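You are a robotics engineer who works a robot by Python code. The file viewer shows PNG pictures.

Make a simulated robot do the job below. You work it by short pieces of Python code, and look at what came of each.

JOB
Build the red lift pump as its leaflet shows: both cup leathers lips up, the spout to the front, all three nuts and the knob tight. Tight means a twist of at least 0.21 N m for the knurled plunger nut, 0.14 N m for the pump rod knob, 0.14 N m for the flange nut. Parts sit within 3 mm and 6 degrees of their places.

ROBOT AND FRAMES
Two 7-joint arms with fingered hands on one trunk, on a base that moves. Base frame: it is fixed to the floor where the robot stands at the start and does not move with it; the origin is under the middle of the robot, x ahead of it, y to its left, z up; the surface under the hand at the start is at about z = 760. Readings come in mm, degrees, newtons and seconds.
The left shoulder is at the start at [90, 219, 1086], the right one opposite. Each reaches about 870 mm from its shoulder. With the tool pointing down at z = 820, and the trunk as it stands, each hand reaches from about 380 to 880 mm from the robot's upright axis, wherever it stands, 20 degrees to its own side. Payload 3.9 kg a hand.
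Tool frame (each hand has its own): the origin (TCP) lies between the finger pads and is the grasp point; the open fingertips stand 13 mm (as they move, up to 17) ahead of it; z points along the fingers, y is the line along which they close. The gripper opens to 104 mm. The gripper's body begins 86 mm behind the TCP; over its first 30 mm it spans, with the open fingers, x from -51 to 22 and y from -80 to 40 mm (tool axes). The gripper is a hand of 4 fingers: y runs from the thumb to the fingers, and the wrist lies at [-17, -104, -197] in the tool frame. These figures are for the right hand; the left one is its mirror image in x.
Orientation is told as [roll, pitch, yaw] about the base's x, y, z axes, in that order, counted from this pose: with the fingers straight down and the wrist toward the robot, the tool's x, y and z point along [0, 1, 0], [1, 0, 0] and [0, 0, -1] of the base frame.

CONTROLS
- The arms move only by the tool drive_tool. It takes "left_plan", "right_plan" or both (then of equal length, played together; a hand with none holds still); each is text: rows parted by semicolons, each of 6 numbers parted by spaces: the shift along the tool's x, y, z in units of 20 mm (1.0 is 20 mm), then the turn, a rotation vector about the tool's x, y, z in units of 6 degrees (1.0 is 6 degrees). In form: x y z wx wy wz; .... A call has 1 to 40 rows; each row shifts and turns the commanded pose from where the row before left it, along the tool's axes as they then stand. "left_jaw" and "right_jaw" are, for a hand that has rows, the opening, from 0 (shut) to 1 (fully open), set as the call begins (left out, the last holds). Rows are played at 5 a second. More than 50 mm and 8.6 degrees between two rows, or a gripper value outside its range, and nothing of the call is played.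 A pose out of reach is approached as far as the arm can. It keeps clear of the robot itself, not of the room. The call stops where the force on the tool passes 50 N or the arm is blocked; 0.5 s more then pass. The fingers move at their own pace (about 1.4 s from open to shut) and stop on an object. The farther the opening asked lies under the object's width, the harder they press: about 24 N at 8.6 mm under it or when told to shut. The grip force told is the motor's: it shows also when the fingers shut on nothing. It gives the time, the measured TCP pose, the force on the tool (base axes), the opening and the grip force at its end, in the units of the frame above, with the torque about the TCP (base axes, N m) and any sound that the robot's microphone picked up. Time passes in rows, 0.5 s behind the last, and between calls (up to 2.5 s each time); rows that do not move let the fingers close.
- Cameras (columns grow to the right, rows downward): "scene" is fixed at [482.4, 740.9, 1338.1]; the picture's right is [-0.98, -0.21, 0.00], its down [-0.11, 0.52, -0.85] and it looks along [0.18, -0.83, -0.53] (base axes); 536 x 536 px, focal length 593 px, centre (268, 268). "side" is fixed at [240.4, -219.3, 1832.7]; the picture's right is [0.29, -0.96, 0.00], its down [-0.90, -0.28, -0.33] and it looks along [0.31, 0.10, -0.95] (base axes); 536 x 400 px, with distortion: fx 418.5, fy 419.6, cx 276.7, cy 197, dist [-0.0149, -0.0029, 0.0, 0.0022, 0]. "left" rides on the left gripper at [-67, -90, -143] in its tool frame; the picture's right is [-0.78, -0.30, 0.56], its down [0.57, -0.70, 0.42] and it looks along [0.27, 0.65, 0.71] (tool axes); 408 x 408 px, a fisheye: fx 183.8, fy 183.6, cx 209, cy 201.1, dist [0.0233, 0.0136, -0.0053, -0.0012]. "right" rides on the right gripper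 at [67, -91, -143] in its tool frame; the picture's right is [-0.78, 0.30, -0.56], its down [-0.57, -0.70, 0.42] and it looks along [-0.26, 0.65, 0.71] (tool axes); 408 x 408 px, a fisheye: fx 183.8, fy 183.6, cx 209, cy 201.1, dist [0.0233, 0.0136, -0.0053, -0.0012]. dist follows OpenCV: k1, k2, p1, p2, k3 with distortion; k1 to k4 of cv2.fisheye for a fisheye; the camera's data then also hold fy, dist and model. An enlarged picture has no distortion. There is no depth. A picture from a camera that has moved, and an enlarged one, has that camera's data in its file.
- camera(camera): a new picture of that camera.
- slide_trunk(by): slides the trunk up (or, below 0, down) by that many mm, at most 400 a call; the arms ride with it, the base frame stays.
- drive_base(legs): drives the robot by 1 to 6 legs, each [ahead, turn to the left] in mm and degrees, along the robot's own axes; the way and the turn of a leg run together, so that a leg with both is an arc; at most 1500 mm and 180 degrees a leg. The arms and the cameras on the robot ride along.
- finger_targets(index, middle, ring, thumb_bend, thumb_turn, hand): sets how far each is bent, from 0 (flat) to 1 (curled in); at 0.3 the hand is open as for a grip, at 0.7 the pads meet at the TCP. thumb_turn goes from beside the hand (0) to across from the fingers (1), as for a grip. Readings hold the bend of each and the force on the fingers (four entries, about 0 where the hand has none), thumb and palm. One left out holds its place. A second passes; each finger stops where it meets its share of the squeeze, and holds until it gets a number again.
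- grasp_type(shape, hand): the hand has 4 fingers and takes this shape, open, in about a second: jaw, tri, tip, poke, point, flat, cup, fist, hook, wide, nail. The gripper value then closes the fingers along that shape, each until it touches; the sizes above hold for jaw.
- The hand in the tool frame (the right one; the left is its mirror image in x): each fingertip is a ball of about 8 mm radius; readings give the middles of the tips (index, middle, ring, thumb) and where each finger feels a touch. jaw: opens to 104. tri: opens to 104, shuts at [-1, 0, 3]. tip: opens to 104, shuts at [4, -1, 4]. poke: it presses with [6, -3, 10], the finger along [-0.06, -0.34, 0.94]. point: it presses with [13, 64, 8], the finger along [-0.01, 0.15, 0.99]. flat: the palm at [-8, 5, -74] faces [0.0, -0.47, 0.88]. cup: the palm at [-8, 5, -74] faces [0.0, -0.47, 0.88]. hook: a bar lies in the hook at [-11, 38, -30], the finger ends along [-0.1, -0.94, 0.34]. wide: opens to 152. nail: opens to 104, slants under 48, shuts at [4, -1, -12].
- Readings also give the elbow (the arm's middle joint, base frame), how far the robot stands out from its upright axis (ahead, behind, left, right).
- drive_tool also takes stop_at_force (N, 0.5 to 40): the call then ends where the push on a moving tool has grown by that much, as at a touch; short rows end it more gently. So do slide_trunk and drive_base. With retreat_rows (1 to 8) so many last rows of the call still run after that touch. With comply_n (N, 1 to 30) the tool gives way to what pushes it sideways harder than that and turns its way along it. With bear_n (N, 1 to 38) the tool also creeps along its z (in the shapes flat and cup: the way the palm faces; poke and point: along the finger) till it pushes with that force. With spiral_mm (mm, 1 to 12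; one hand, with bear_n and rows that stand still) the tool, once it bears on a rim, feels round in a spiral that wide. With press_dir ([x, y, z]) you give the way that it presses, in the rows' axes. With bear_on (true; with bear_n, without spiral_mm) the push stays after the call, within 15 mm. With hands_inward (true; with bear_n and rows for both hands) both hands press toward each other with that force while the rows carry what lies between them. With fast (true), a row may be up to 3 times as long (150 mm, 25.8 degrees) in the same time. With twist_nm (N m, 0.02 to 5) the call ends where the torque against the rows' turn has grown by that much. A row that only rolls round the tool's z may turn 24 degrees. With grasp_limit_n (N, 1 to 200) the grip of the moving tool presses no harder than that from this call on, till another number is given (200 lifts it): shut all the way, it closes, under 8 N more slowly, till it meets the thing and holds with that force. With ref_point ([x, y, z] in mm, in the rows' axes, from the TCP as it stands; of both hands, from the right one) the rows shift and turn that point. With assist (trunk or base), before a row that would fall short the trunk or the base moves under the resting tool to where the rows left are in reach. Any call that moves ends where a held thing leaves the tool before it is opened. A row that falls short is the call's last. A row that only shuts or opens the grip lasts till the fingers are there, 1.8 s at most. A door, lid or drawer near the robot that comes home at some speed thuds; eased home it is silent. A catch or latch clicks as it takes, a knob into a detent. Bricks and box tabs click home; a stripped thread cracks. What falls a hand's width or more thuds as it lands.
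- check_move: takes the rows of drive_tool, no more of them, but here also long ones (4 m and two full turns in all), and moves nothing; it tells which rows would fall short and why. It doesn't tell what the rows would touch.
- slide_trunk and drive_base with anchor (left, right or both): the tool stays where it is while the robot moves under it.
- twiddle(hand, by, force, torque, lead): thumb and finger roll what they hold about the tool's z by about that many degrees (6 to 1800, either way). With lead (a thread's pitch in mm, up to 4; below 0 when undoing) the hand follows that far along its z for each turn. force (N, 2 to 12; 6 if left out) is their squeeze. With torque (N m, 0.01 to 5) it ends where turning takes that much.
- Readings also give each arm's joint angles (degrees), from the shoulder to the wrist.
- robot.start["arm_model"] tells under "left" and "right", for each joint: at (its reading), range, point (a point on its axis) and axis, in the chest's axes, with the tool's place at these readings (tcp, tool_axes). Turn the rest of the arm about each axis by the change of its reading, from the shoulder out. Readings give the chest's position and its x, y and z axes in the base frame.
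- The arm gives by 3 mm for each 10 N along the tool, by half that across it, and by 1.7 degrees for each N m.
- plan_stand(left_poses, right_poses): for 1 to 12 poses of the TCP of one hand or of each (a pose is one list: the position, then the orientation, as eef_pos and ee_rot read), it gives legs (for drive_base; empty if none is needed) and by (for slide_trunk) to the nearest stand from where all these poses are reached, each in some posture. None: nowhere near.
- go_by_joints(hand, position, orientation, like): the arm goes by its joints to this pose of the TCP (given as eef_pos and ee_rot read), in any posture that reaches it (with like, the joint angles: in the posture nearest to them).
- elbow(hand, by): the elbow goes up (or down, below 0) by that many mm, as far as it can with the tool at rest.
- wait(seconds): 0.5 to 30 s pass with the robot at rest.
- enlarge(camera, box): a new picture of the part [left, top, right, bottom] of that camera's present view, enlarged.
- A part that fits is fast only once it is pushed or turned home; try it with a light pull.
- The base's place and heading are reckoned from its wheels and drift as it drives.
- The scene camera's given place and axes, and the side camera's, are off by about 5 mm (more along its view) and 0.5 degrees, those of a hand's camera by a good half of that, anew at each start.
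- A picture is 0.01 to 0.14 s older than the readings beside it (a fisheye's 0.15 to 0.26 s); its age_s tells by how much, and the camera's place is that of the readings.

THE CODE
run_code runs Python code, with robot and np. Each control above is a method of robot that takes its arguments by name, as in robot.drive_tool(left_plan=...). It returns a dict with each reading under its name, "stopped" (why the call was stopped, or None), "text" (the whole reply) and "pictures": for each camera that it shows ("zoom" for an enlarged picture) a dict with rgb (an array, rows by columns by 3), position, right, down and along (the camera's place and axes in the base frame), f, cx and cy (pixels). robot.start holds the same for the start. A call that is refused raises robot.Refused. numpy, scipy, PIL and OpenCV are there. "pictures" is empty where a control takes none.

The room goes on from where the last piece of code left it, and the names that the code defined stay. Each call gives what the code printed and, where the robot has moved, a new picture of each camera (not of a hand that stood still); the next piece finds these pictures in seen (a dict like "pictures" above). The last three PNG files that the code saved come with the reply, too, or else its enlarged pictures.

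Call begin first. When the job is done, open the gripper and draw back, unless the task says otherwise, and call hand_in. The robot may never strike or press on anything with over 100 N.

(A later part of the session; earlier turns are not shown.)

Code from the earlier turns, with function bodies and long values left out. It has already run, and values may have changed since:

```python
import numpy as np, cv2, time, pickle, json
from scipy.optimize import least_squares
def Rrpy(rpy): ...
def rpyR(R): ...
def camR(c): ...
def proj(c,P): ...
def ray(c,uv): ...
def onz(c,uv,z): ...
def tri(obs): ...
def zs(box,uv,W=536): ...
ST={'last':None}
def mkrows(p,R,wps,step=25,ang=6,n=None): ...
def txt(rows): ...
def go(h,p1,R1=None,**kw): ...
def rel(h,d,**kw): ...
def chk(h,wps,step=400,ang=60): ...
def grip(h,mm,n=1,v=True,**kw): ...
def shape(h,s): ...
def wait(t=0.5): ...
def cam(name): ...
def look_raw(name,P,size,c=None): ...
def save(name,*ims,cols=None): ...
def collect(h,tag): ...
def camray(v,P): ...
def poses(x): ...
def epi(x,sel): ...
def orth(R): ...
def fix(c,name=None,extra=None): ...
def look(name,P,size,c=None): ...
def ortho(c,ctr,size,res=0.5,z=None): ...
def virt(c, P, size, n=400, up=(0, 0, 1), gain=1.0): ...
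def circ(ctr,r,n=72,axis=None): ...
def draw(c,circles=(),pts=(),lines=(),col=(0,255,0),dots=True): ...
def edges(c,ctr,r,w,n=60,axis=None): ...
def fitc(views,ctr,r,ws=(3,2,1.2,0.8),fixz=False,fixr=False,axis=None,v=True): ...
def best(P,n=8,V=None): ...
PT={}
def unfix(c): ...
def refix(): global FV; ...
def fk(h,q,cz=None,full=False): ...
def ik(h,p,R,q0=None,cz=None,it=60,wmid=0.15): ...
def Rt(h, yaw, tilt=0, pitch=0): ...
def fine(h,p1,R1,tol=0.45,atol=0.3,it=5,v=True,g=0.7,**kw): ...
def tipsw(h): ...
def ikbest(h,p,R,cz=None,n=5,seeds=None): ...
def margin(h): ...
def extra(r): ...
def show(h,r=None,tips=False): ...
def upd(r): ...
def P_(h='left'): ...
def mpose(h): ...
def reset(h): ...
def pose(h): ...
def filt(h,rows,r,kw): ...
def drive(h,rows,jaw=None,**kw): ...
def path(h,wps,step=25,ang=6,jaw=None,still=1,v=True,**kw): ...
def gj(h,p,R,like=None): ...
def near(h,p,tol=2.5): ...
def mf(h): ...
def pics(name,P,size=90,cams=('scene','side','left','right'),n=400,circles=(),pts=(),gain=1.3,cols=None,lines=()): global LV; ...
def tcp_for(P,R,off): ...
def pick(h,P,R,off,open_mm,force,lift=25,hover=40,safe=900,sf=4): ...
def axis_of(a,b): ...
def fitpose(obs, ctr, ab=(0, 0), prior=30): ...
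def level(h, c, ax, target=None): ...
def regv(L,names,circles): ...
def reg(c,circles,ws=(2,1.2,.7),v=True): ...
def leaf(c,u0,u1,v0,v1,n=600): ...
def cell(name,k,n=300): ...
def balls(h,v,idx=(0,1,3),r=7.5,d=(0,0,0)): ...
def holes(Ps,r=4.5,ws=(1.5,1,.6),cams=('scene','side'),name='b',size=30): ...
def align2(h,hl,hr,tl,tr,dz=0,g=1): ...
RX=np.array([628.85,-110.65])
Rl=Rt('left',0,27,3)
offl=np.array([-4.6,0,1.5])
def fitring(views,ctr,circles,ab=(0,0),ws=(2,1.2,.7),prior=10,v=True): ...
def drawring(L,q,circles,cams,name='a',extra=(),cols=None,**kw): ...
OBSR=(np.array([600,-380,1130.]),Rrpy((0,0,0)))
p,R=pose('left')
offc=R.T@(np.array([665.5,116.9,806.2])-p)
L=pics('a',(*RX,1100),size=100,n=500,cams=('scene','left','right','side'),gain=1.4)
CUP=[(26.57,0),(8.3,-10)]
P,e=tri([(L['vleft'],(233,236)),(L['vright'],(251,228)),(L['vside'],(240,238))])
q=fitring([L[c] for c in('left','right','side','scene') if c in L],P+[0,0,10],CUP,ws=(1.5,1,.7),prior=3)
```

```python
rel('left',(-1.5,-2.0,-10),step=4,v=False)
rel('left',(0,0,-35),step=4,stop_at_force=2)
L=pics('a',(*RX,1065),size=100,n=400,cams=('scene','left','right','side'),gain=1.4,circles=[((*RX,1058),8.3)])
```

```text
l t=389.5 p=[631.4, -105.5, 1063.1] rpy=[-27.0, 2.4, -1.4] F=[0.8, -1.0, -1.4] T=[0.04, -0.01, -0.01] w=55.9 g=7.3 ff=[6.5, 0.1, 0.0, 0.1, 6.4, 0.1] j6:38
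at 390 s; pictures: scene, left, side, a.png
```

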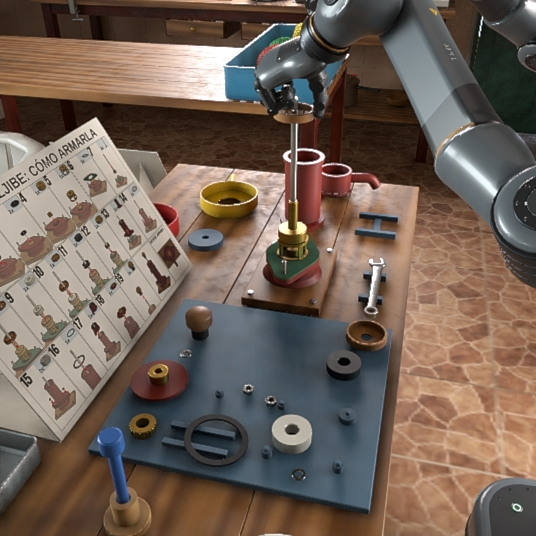

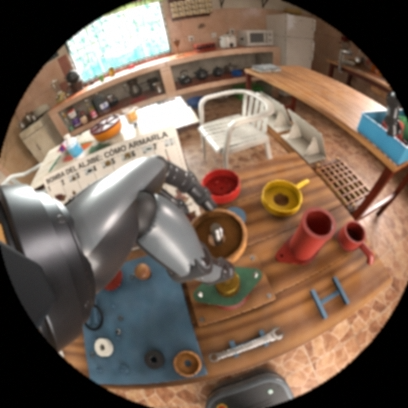

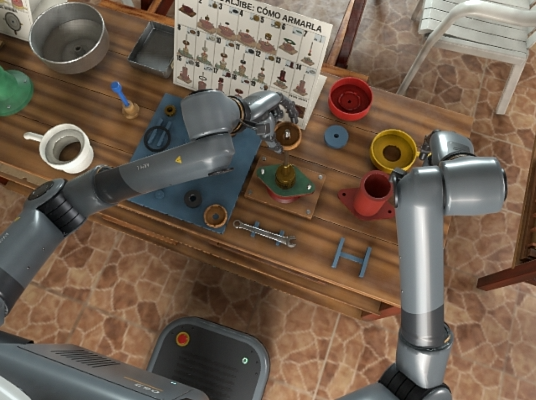

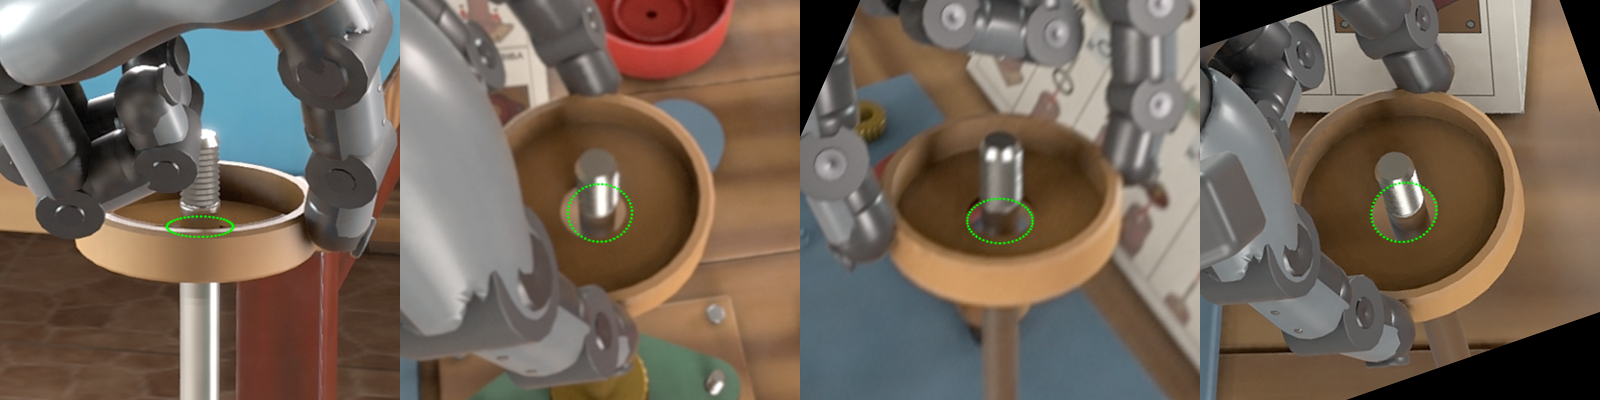

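```python
rel('left',(-0.4,-0.3,-60),step=5,stop_at_force=2,v=False)
rel('left',(0,0,-76),step=5,stop_at_force=2)
L=pics('a',(*RX,922),size=80,n=500,cams=('scene','left','right','side'),gain=1.4,cols=2)
q=fitring([L[c] for c in('right','side','scene') if c in L],(*RX,932.5),CUP,ws=(1.5,1,.7),prior=3)
drawring(L,q,CUP,('scene','left','right','side'),cols=2,extra=[((*RX,914),7)])
```

```text
l t=396.2 p=[630.8, -103.4, 927.2] rpy=[-26.9, 2.4, -1.4] F=[-0.7, 0.1, -0.2] T=[0.01, 0.03, 0.0] w=55.9 g=6.7 ff=[6.5, 0.0, 0.1, 0.0, 6.3, 0.0] j2:40
ring [ 629.05 -109.04  932.76   -0.89   -0.21] n 166 med 0.28
at 396 s; pictures: scene, left, side, a.png
```

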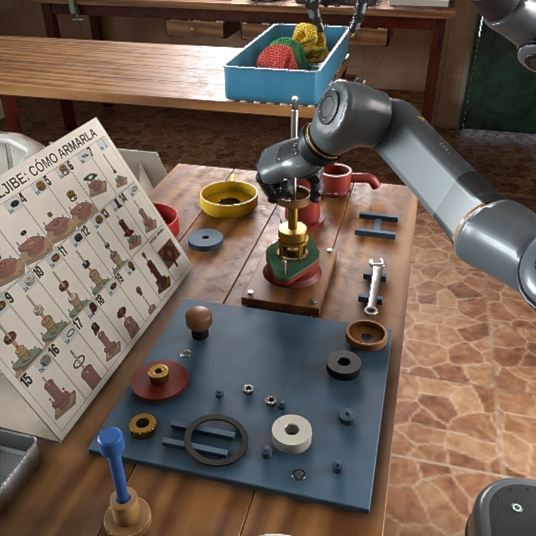

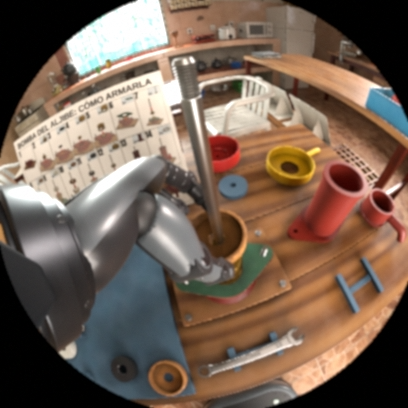

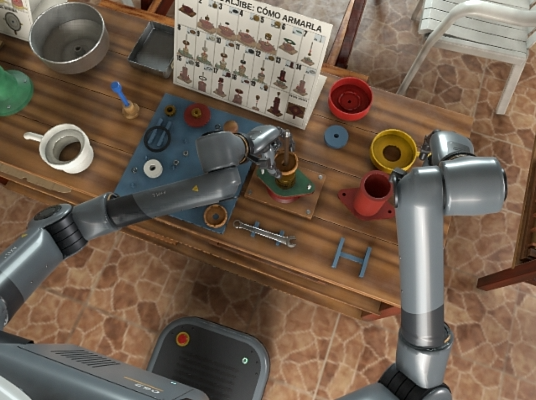

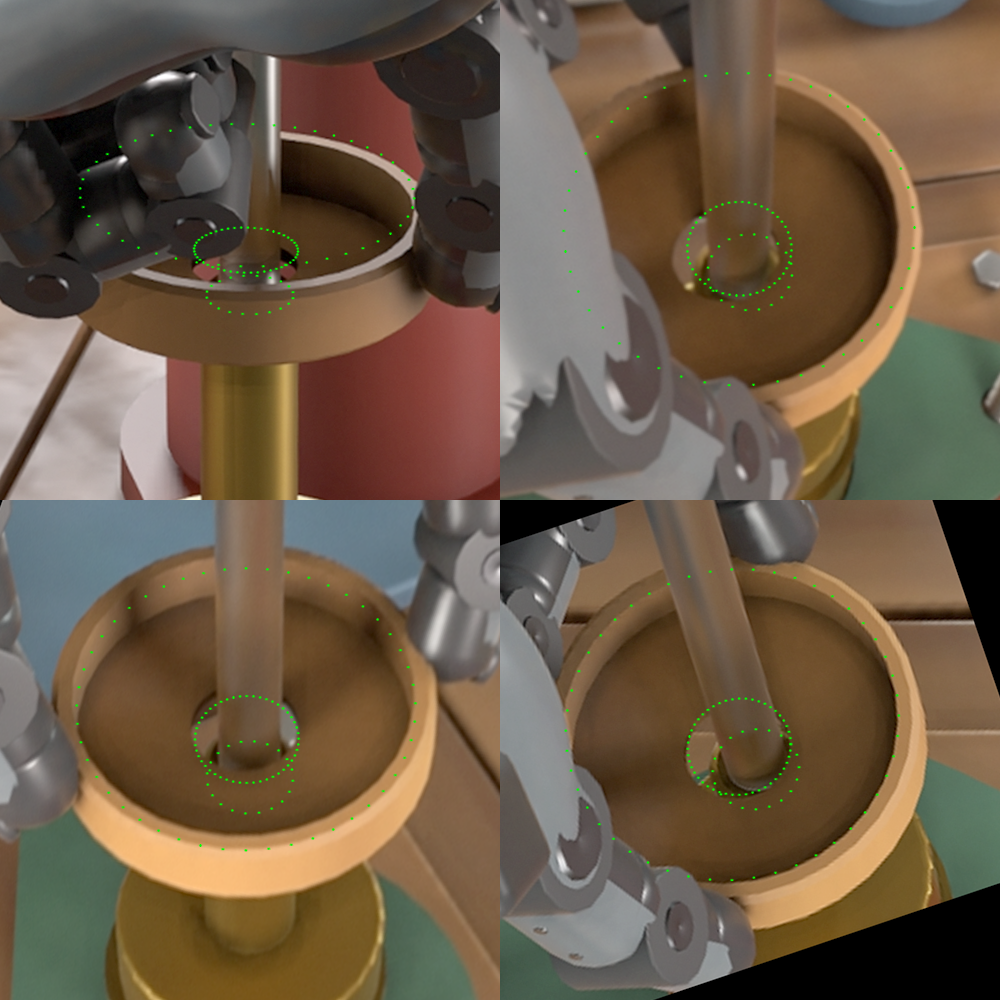

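```python
rel('left',(-0.3,-1.6,-2),step=2,v=False)
r=rel('left',(0,0,-12),step=1,stop_at_force=2)
if not r['stopped']: r=rel('left',(0,-0.3,-41),step=2,stop_at_force=2.5)
L=pics('a',(*RX,880),size=100,n=400,cams=('scene','left','right','side'),gain=1.4,circles=[((*RX,879),26.57)])
```

```text
l t=399.7 p=[629.8, -105.2, 912.0] rpy=[-27.0, 2.4, -1.4] F=[0.5, -1.0, -0.6] T=[0.0, -0.02, 0.0] w=54.1 g=6.9 ff=[6.7, 0.0, 0.0, 0.1, 6.1, 0.1] j2:40
  >> stopped in row 22 (left hand): the force on the tool changed by as much as was asked; the commanded pose now lies on the row's line, as far along as the tool got
l t=404.7 p=[630.1, -104.1, 874.3] rpy=[-27.0, 2.5, -1.4] F=[0.4, 0.1, 1.6] T=[0.0, 0.03, 0.0] w=54.6 g=7.5 ff=[6.3, 0.1, 0.0, 0.0, 6.4, 0.0] j2:39 STOP=stopped in row 22 (left hand): the force on the tool changed by as much as was asked; the commanded pose now lies on the row's line, as far along as the tool got
at 405 s; pictures: scene, left, side, a.png
```

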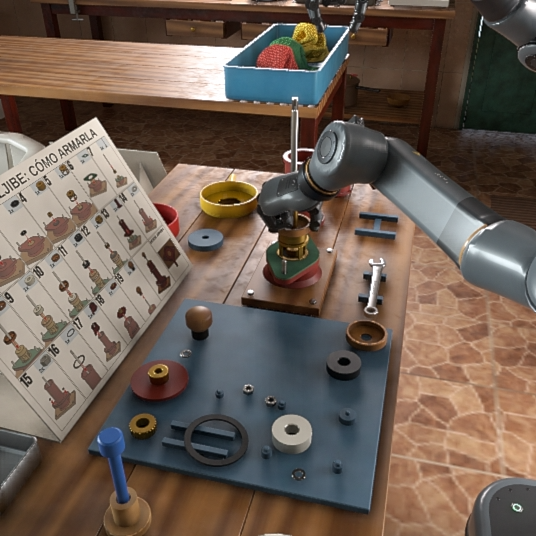

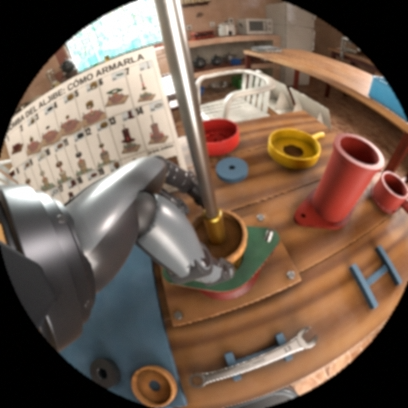

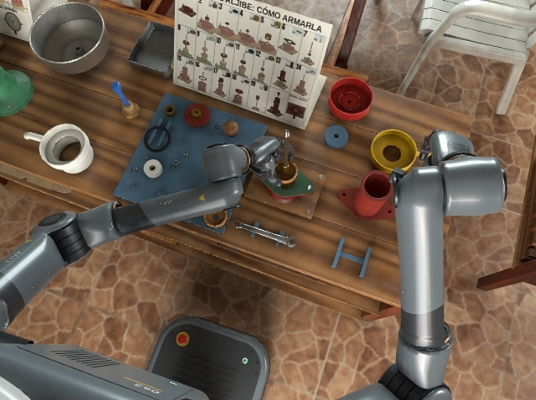

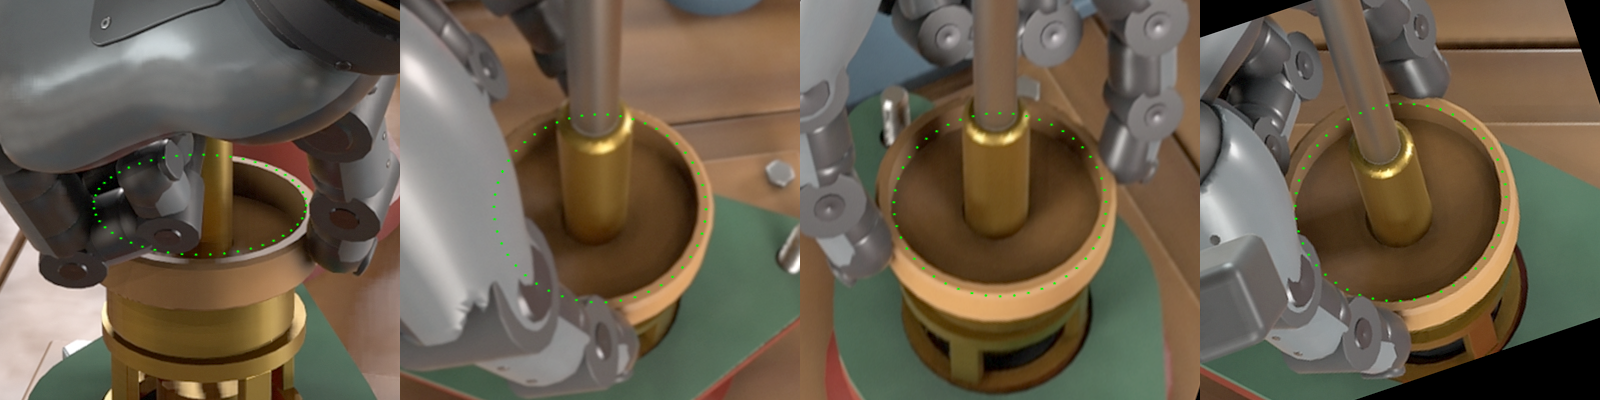

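```python
def release_side(opening):
    grip('left',opening,n=3,v=False)
    p,R=pose('left')
    path('left',[(p+[0,6,14],R),(p+[0,70,30],R),(p+[0,130,50],R)],step=10)
def fetch(P,ztop,opening,force=7,R=None,bias=(-0.3,2.3,0)):
    R=Rl if R is None else R
    pick('left',P,R,offl,opening,force,lift=0)
    rel('left',(0,0,20),step=5,v=False); show('left',tips=True)
    assert ST['last']['left_finger forces'][4]>2
    p,R=pose('left'); off=R.T@(np.array([P[0],P[1],ztop+20])+bias-p)
    path('left',[((p[0],p[1],900),R),(tcp_for((RX[0],RX[1]+130,1060),R,off),R),(tcp_for((RX[0],RX[1]+80,1116),R,off),R),(tcp_for((*RX,1116),R,off),R),(tcp_for((*RX,1110),R,off),R)],step=20); wait(1)
release_side(76)
L=pics('b',(*RX,875),size=100,n=400,cams=('scene','side'),gain=1.4,circles=[((*RX,879),26.57)])
fetch((564.9,248.65,785),789.6,60)
L=pics('a',(*RX,1100),size=90,n=400,cams=('scene','left','right','side'),gain=1.2)
WH_=[(24.05,0),(9.0,0)]
q=fitring([L[c] for c in('right','side','scene')],(*RX,1110.5),WH_,ws=(4,3,2,1.2,.7),prior=3)
drawring(L,q,WH_,('scene','left','right','side'),extra=[((*RX,1083),3.5)])
```

```text
l t=410.2 p=[631.3, 25.1, 923.2] rpy=[-27.0, 2.4, -1.3] F=[0.0, -0.4, -0.5] T=[0.0, -0.01, -0.01] w=75.0 g=0.0 ff=[0.0, 0.1, 0.1, 0.1, 0.0, 0.0] j4:44
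l t=416.5 p=[565.8, 254.6, 784.6] rpy=[-26.9, 2.4, -1.6] F=[-0.1, -0.2, -0.3] T=[0.02, -0.01, -0.01] w=59.8 g=0.1 ff=[0.1, 0.0, 0.1, 0.0, 0.0, 0.0] j4:46
l t=418.4 p=[565.6, 254.4, 784.9] rpy=[-26.9, 2.4, -1.6] F=[-0.5, -1.2, -0.3] T=[0.02, 0.03, -0.02] w=40.3 g=7.7 ff=[6.2, 0.0, 0.1, 0.1, 6.1, 0.1] j4:46
   tips=[[-9.0, 26.2, 5.0], [11.3, -3.3, -53.4], [30.0, -7.1, -61.1], [1.0, -31.0, 2.6]] bend=[0.55, 0.98, 1.0, 0.54, 1.0]
l t=419.6 p=[566.0, 252.4, 804.2] rpy=[-26.9, 2.4, -1.6] F=[0.0, -0.7, -1.2] T=[0.01, 0.0, -0.02] w=41.0 g=7.2 ff=[6.6, 0.0, 0.1, 0.0, 6.6, 0.1] j4:43
   tips=[[-9.0, 25.7, 3.8], [10.8, -2.4, -56.8], [29.9, -5.3, -64.1], [0.6, -31.8, 2.9]] bend=[0.56, 1.0, 1.0, 0.54, 1.0]
l t=425.9 p=[630.7, -108.3, 1104.1] rpy=[-27.2, 2.9, -1.4] F=[0.1, -0.1, 0.1] T=[0.0, -0.01, 0.03] w=41.0 g=6.7 ff=[6.6, 0.1, 0.0, 0.1, 6.5, 0.0] j6:38
ring [ 628.31 -112.15 1110.55    0.52    1.38] n 174 med 0.25
at 427 s; pictures: scene, left, side, b.png, a.png
```

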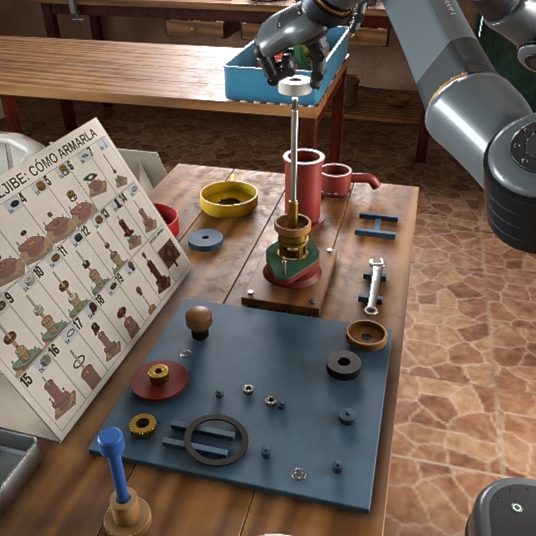

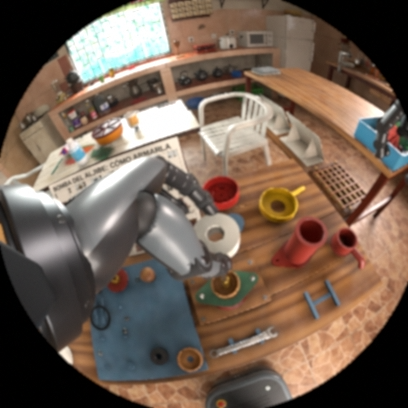

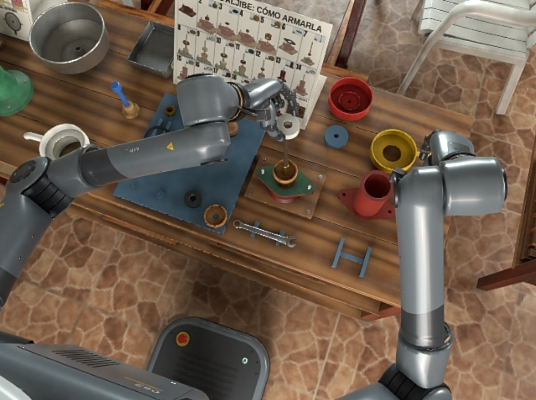

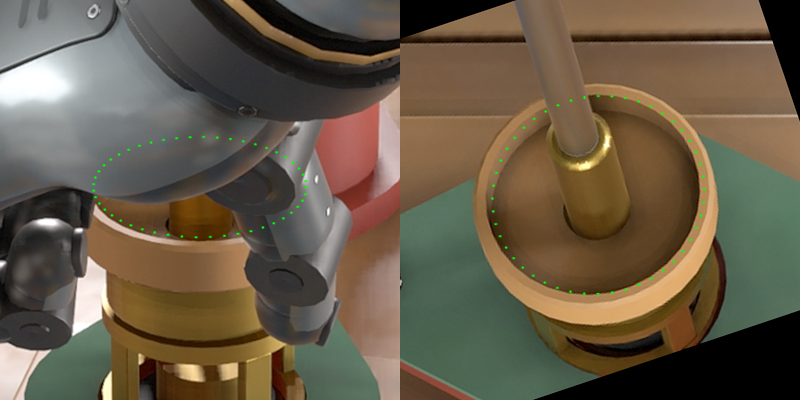

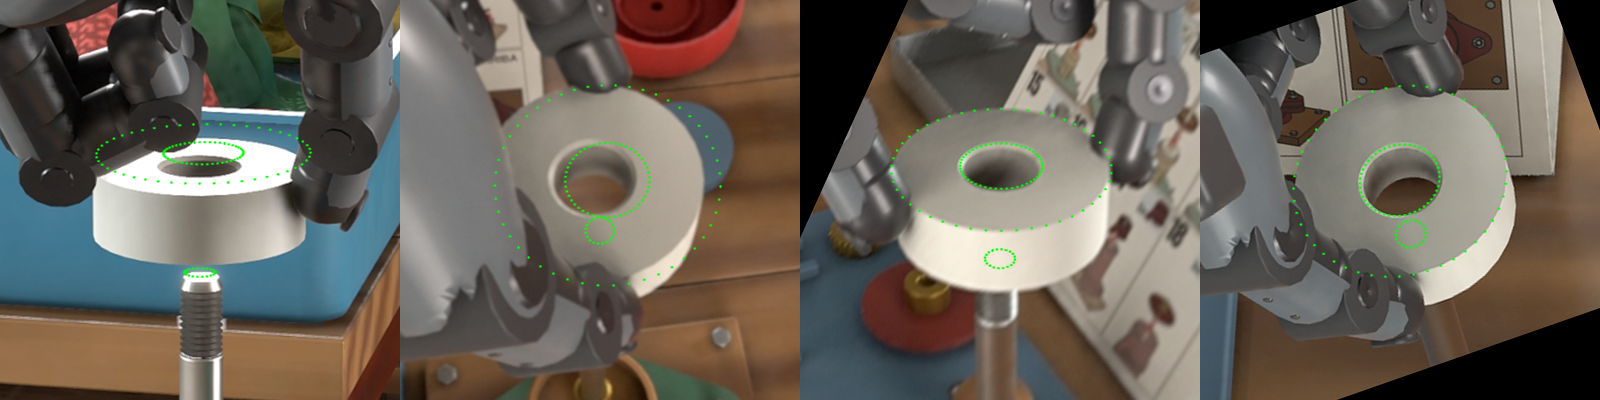

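```python
P,e=tri([(L['vscene'],(199,167)),(L['vside'],(200,182))]); print(P,e)
q=fitring([L[c] for c in('side','scene')],P,WH_,ws=(1,.7),prior=2)
def down_to(ztop_now,ztop_goal,dy=-0.009):
    dz=ztop_goal-ztop_now
    r=rel('left',(0,0,-30),step=4,stop_at_force=2,v=False); assert not r['stopped']
    r=rel('left',(0,dy*abs(dz),dz+30),step=5,stop_at_force=2); assert not r['stopped']
rel('left',np.r_[RX-q[:2],0],step=3,v=False)
down_to(q[2],935)
L=pics('a',(*RX,925),size=80,n=450,cams=('scene','left','right','side'),gain=1.2)
q=fitring([L[c] for c in('side','scene')],(*RX,935),WH_,ws=(2,1.2,.7),prior=2)
drawring(L,q,WH_,('scene','left','right','side'),lines=[((*RX,880),(*RX,980))])
```

```text
[ 629.36 -111.76 1107.42] [0.1, 0.1]
ring [ 629.54 -111.63 1107.59   -0.17    0.68] n 140 med 0.19
l t=435.9 p=[629.4, -107.9, 930.5] rpy=[-26.9, 2.9, -1.4] F=[0.4, 0.4, -0.8] T=[0.02, 0.0, -0.01] w=40.9 g=7.0 ff=[6.5, 0.1, 0.0, 0.0, 6.6, 0.0] j2:45
ring [ 628.6  -111.28  935.56    0.53    0.01] n 121 med 0.24
at 436 s; pictures: scene, left, side, a.png
```

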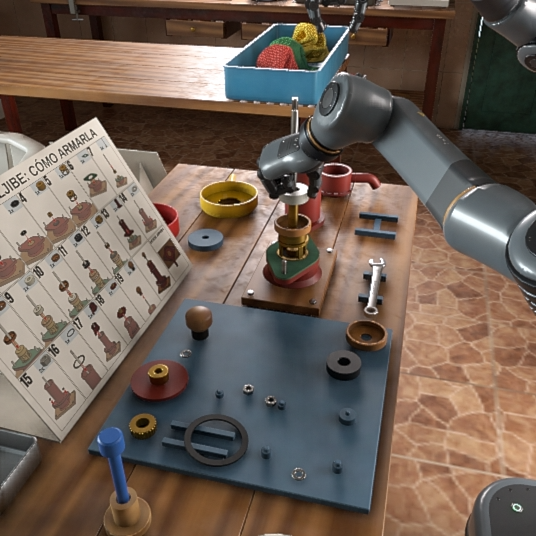

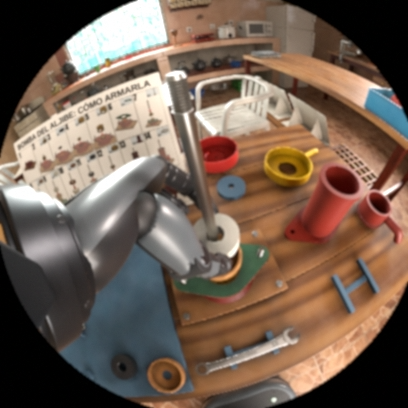

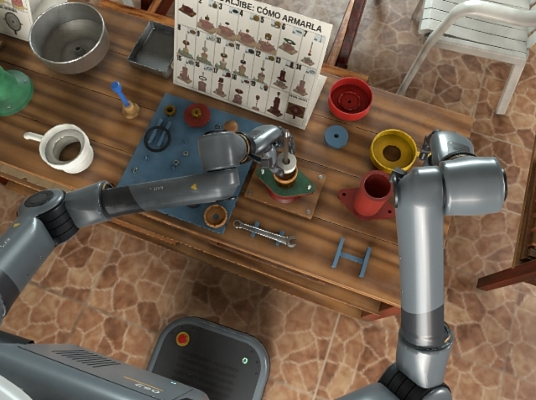

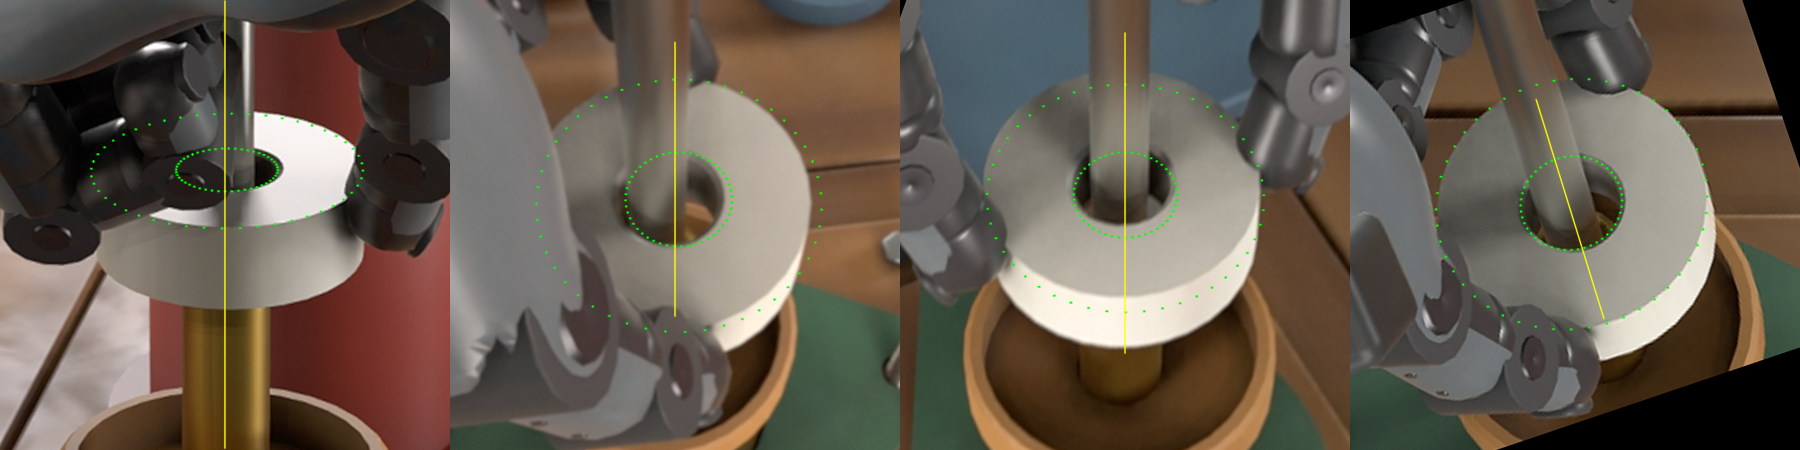

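```python
def axisfit(views,xy,z0,z1,r,w=3,v=True):
    # views: list of cameras or (camera,z0,z1,r)
    from scipy.ndimage import gaussian_filter1d
    A=[];b=[]
    for c in views:
        a0,a1,rr=z0,z1,r
        if isinstance(c,tuple): c,a0,a1,rr=c
        d=np.array(xy)-c['position'][:2]; d/=np.linalg.norm(d); n=np.array([d[1],-d[0]])
        s=np.arange(-rr-w-1,rr+w+1,0.05); zs=np.linspace(a0,a1,25)
        P=np.zeros((len(zs),len(s),3)); P[...,:2]=np.array(xy)+s[:,None]*n; P[...,2]=zs[:,None]
        uv=(proj(c,P.reshape(-1,3))-.5).astype(np.float32).reshape(len(zs),len(s),2)
        im=cv2.remap(np.sqrt(c['rgb'].astype(np.float32)),uv[...,0],uv[...,1],cv2.INTER_CUBIC)
        g=np.sqrt(np.linalg.norm(gaussian_filter1d(im,4,axis=1,order=1),axis=2)).mean(0)
        o=np.arange(-w,w,0.05); sc_=np.interp(o-rr,s,g)*np.interp(o+rr,s,g); k=o[sc_.argmax()]
        A.append(n); b.append(k)
    x=np.linalg.lstsq(np.array(A),np.array(b),rcond=None)[0]
    if v: print('axis',np.array(xy)+x,np.array(b))
    return np.array(xy)+x
RX=axisfit([(L['scene'],885,905,7.8),(L['side'],945,990,5)],RX,0,0,0)
tops=[look(c,(*RX,1060),60) for c in('scene','side')]
axisfit(tops,RX,1040,1062,5)
P,e=tri([(L['vscene'],(231,169)),(L['vside'],(224,203))]); print(P,e)
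rel('left',np.r_[RX-P[:2],-1],step=2,v=False)
r=rel('left',(0,0,-14),step=1,stop_at_force=2)
if not r['stopped']: r=rel('left',(0,-0.2,-26),step=2,stop_at_force=2.5)
L=pics('a',(*RX,890),size=100,n=400,cams=('scene','left','right','side'),gain=1.2,lines=[((*RX,860),(*RX,950))])
```

```text
axis [ 628.47 -110.19] [ 0.3  -0.55]
axis [ 628.5  -110.38] [-0.   0.2]
[ 628.22 -111.76  935.66] [0.28, 0.28]
l t=439.7 p=[631.4, -106.5, 916.4] rpy=[-26.9, 2.9, -1.4] F=[0.0, -0.4, -1.1] T=[0.0, 0.01, 0.0] w=40.9 g=6.9 ff=[6.5, 0.1, 0.0, 0.1, 6.5, 0.0] j2:45
l t=442.9 p=[630.8, -107.5, 888.7] rpy=[-27.0, 2.9, -1.5] F=[-0.7, -0.2, -0.1] T=[0.0, -0.02, 0.01] w=40.9 g=7.1 ff=[6.6, 0.1, 0.0, 0.0, 6.7, 0.0] j2:44
at 443 s; pictures: scene, left, side, a.png
```

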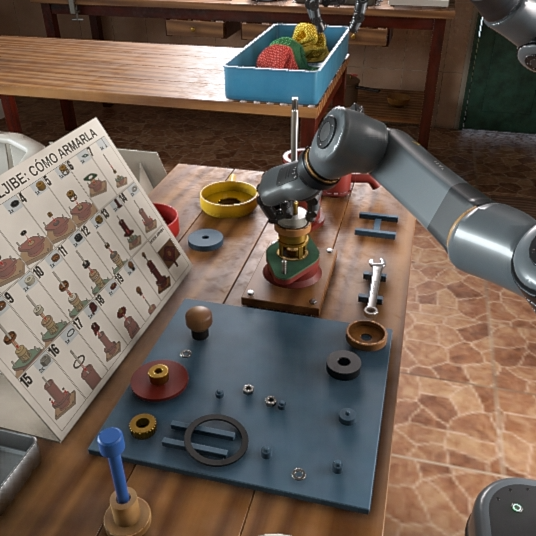

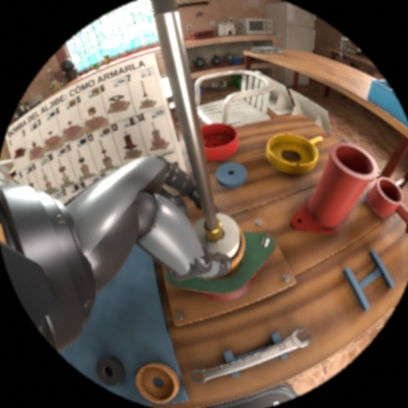

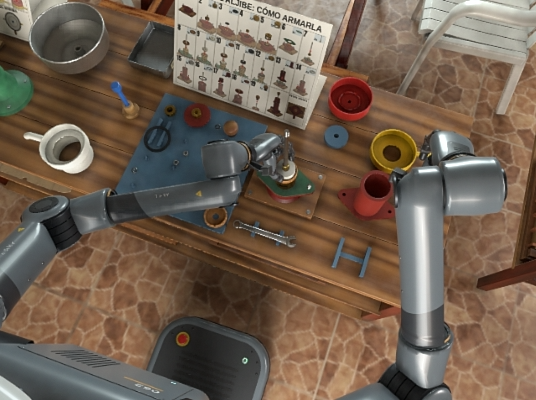

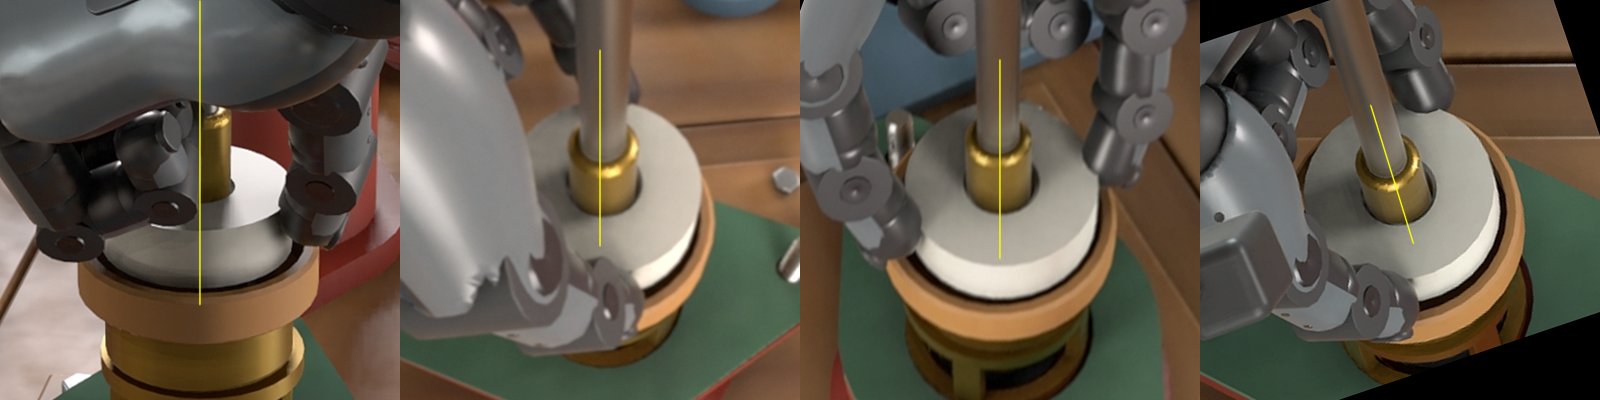

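```python
r=rel('left',(0,0,-5),step=1,stop_at_force=1.8)
release_side(68)
L=pics('b',(*RX,880),size=100,n=400,cams=('side','right'),gain=1.2,circles=[((*RX,885.5),24.05)])
fetch((489.96,38.3,782.3),786.2,72,bias=(-1,1.5,0))
L=pics('a',(*RX,1100),size=90,n=400,cams=('scene','left','right','side'),gain=1.4)
q=fitring([L[c] for c in('side','scene')],(*RX,1110),CUP,ws=(3,2,1.2,.7),prior=2)
drawring(L,q,CUP,('scene','left','right','side'),extra=[((*RX,1083),3.5)])
```

```text
l t=444.3 p=[631.6, -105.6, 885.4] rpy=[-27.0, 2.9, -1.5] F=[-0.6, 0.4, 0.6] T=[0.01, 0.01, -0.01] w=41.0 g=6.7 ff=[6.4, 0.0, 0.0, 0.0, 7.4, 0.0] j2:44
l t=449.7 p=[629.3, 23.6, 934.9] rpy=[-27.0, 2.8, -1.4] F=[-0.4, 0.0, 0.2] T=[0.02, 0.03, -0.01] w=69.6 g=0.1 ff=[0.0, 0.0, 0.1, 0.1, 0.0, 0.1] j4:42
l t=454.5 p=[488.9, 43.2, 779.2] rpy=[-27.1, 2.6, -1.3] F=[0.1, -0.3, 0.4] T=[0.03, -0.01, 0.07] w=72.0 g=0.1 ff=[0.1, 0.0, 0.0, 0.0, 0.1, 0.1] j4:34
Traceback (most recent call last):
  File "code77", line 5, in <module>
    fetch((489.96,38.3,782.3),786.2,72,bias=(-1,1.5,0))
    ~~~~~^^^^^^^^^^^^^^^^^^^^^^^^^^^^^^^^^^^^^^^^^^^^^^
  File "code74", line 8, in fetch
    pick('left',P,R,offl,opening,force,lift=0)
    ~~~~^^^^^^^^^^^^^^^^^^^^^^^^^^^^^^^^^^^^^^
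  File "code33", line 9, in pick
    r=go(h,tp,R,step=10,stop_at_force=sf); assert not r['stopped']; near(h,tp)
                                                                    ~~~~^^^^^^
AssertionError: pose not reached: 2.6
at 455 s; pictures: scene, left, side, b.png
```

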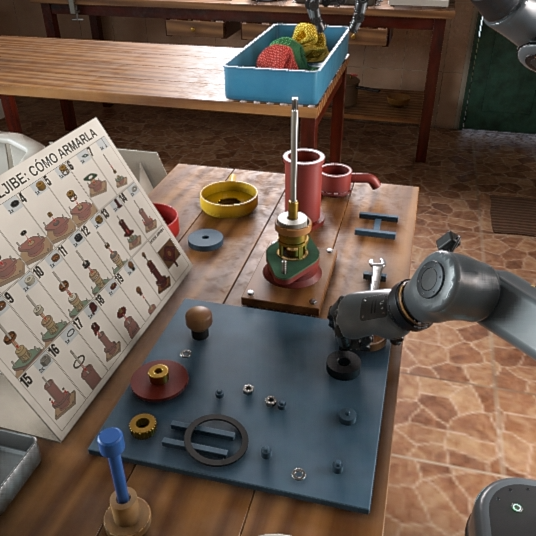

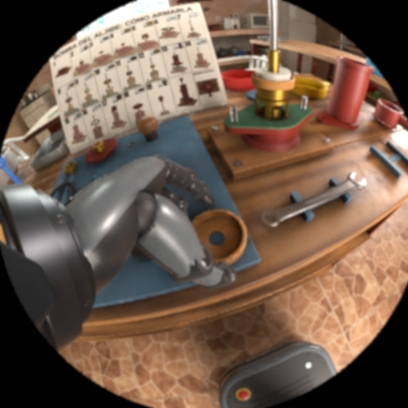

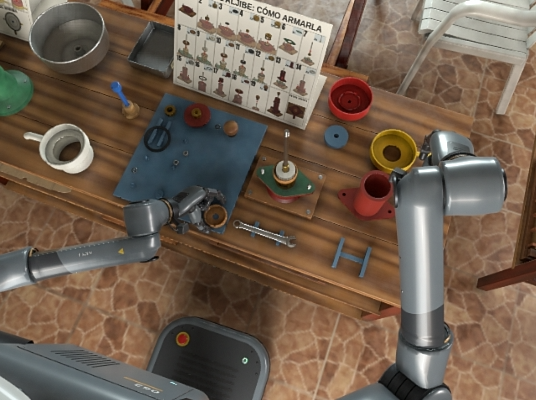

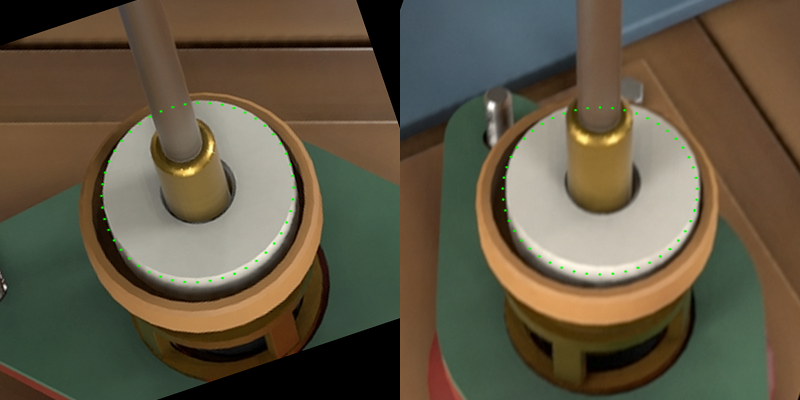

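```python
def near(h,p,tol=3.8):
    e=np.linalg.norm(mpose(h)[0]-np.array(p))
    assert e<max(tol,3.8), f'pose not reached: {e:.1f}'
def carry(P,ztop,bias):
    rel('left',(0,0,20),step=5,v=False); show('left',tips=True)
    assert ST['last']['left_finger forces'][4]>2
    p,R=pose('left'); off=R.T@(np.array([P[0],P[1],ztop+20])+bias-p)
    path('left',[((p[0],p[1],900),R),(tcp_for((RX[0],RX[1]+130,1060),R,off),R),(tcp_for((RX[0],RX[1]+80,1116),R,off),R),(tcp_for((*RX,1116),R,off),R),(tcp_for((*RX,1110),R,off),R)],step=20); wait(1)
print(pose('left')[0])
grip('left',0,n=4,grasp_limit_n=7)
carry((489.96,38.3),786.2,(-1,1.5,0))
L=pics('a',(*RX,1100),size=90,n=400,cams=('scene','left','right','side'),gain=1.4)
q=fitring([L[c] for c in('side','scene')],(*RX,1110),CUP,ws=(3,2,1.2,.7),prior=2)
drawring(L,q,CUP,('scene','left','right','side'),extra=[((*RX,1083),3.5)])
```

```text
[489.62  43.12 780.68]
l t=456.3 p=[488.8, 43.0, 779.7] rpy=[-27.1, 2.6, -1.3] F=[0.3, 0.5, 0.7] T=[0.03, 0.01, -0.01] w=57.0 g=6.8 ff=[5.9, 0.2, 0.1, 0.0, 5.9, 0.0] j4:34
   tips=[[-10.2, 32.6, 4.7], [11.2, -4.1, -53.2], [30.5, -7.3, -61.4], [1.0, -38.2, 2.5]] bend=[0.51, 0.98, 1.0, 0.46, 1.0]
l t=457.4 p=[491.3, 43.4, 801.4] rpy=[-27.1, 2.5, -1.3] F=[-0.8, 0.4, -0.4] T=[0.02, -0.01, 0.01] w=56.9 g=7.2 ff=[5.9, 0.1, 0.1, 0.0, 5.8, 0.0] j4:31
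   tips=[[-10.2, 32.6, 4.7], [11.0, -3.6, -57.2], [29.0, -4.5, -65.2], [1.0, -38.2, 2.5]] bend=[0.51, 1.0, 1.0, 0.46, 1.0]
l t=462.9 p=[631.3, -105.9, 1105.6] rpy=[-27.1, 2.7, -1.3] F=[-0.9, 0.8, -0.9] T=[-0.02, -0.02, -0.01] w=54.8 g=7.3 ff=[6.4, 0.0, 0.0, 0.0, 6.4, 0.0] j6:41
ring [ 630.34 -111.36 1109.04   -0.71    0.43] n 136 med 0.17
at 464 s; pictures: scene, left, side, a.png
```

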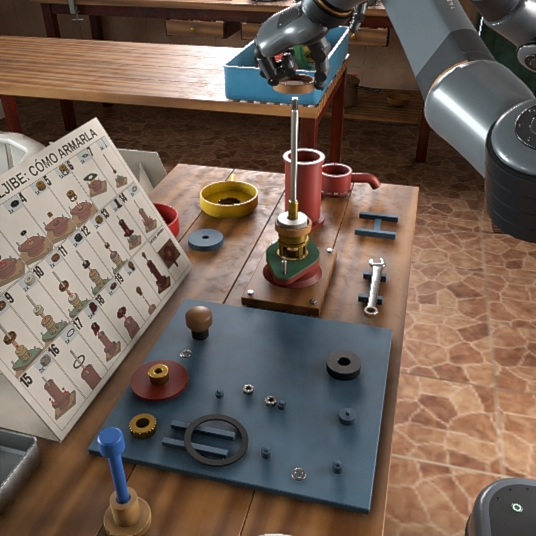

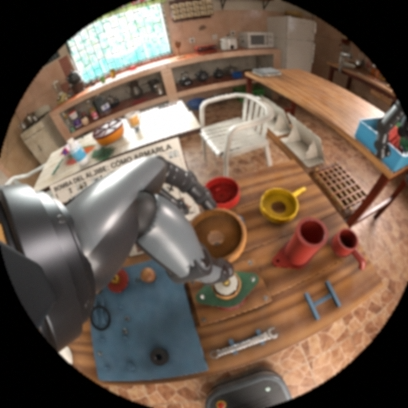

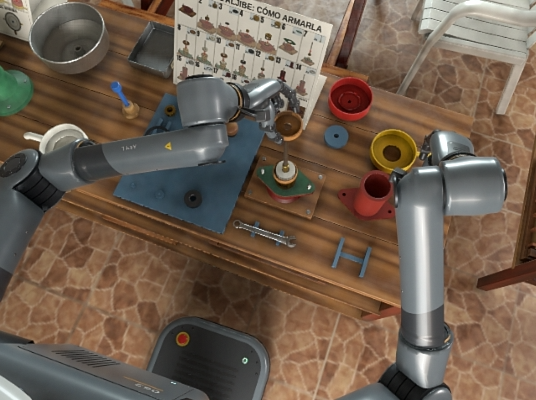

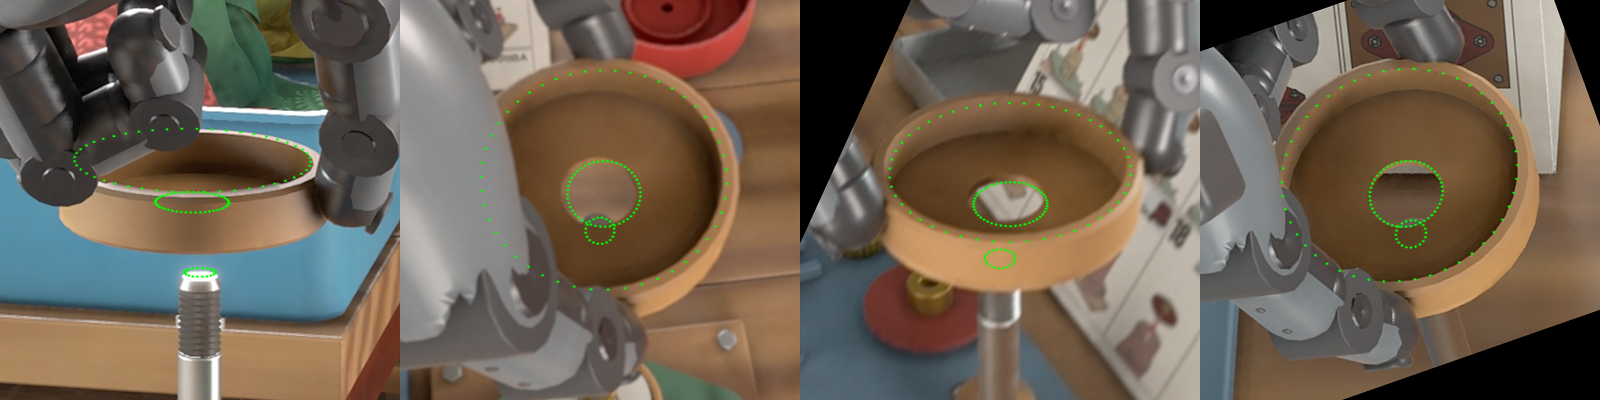

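```python
RX=np.array([628.5,-110.35])
rel('left',np.r_[RX-q[:2],0],step=3,v=False)
down_to(q[2],932,dy=-0.004)
L=pics('a',(*RX,922),size=80,n=400,cams=('scene','left','right','side'),gain=1.4)
q=fitring([L[c] for c in('side','scene')],(*RX,932.5),CUP,ws=(2,1.2,.7),prior=2)
axisfit([(L['scene'],892,904,7.8),(L['side'],945,990,5)],RX,0,0,0)
drawring(L,q,CUP,('scene','left','right','side'),lines=[((*RX,880),(*RX,980))])
```

```text
l t=472.7 p=[629.4, -106.9, 925.8] rpy=[-27.2, 2.6, -1.3] F=[0.2, 0.6, -0.3] T=[0.0, 0.0, 0.01] w=55.9 g=6.9 ff=[6.4, 0.1, 0.0, 0.0, 6.4, 0.0] j2:48
ring [ 627.45 -111.67  931.84   -0.5     0.27] n 138 med 0.16
axis [ 628.56 -110.07] [-0.1  -0.25]
at 473 s; pictures: scene, left, side, a.png
```

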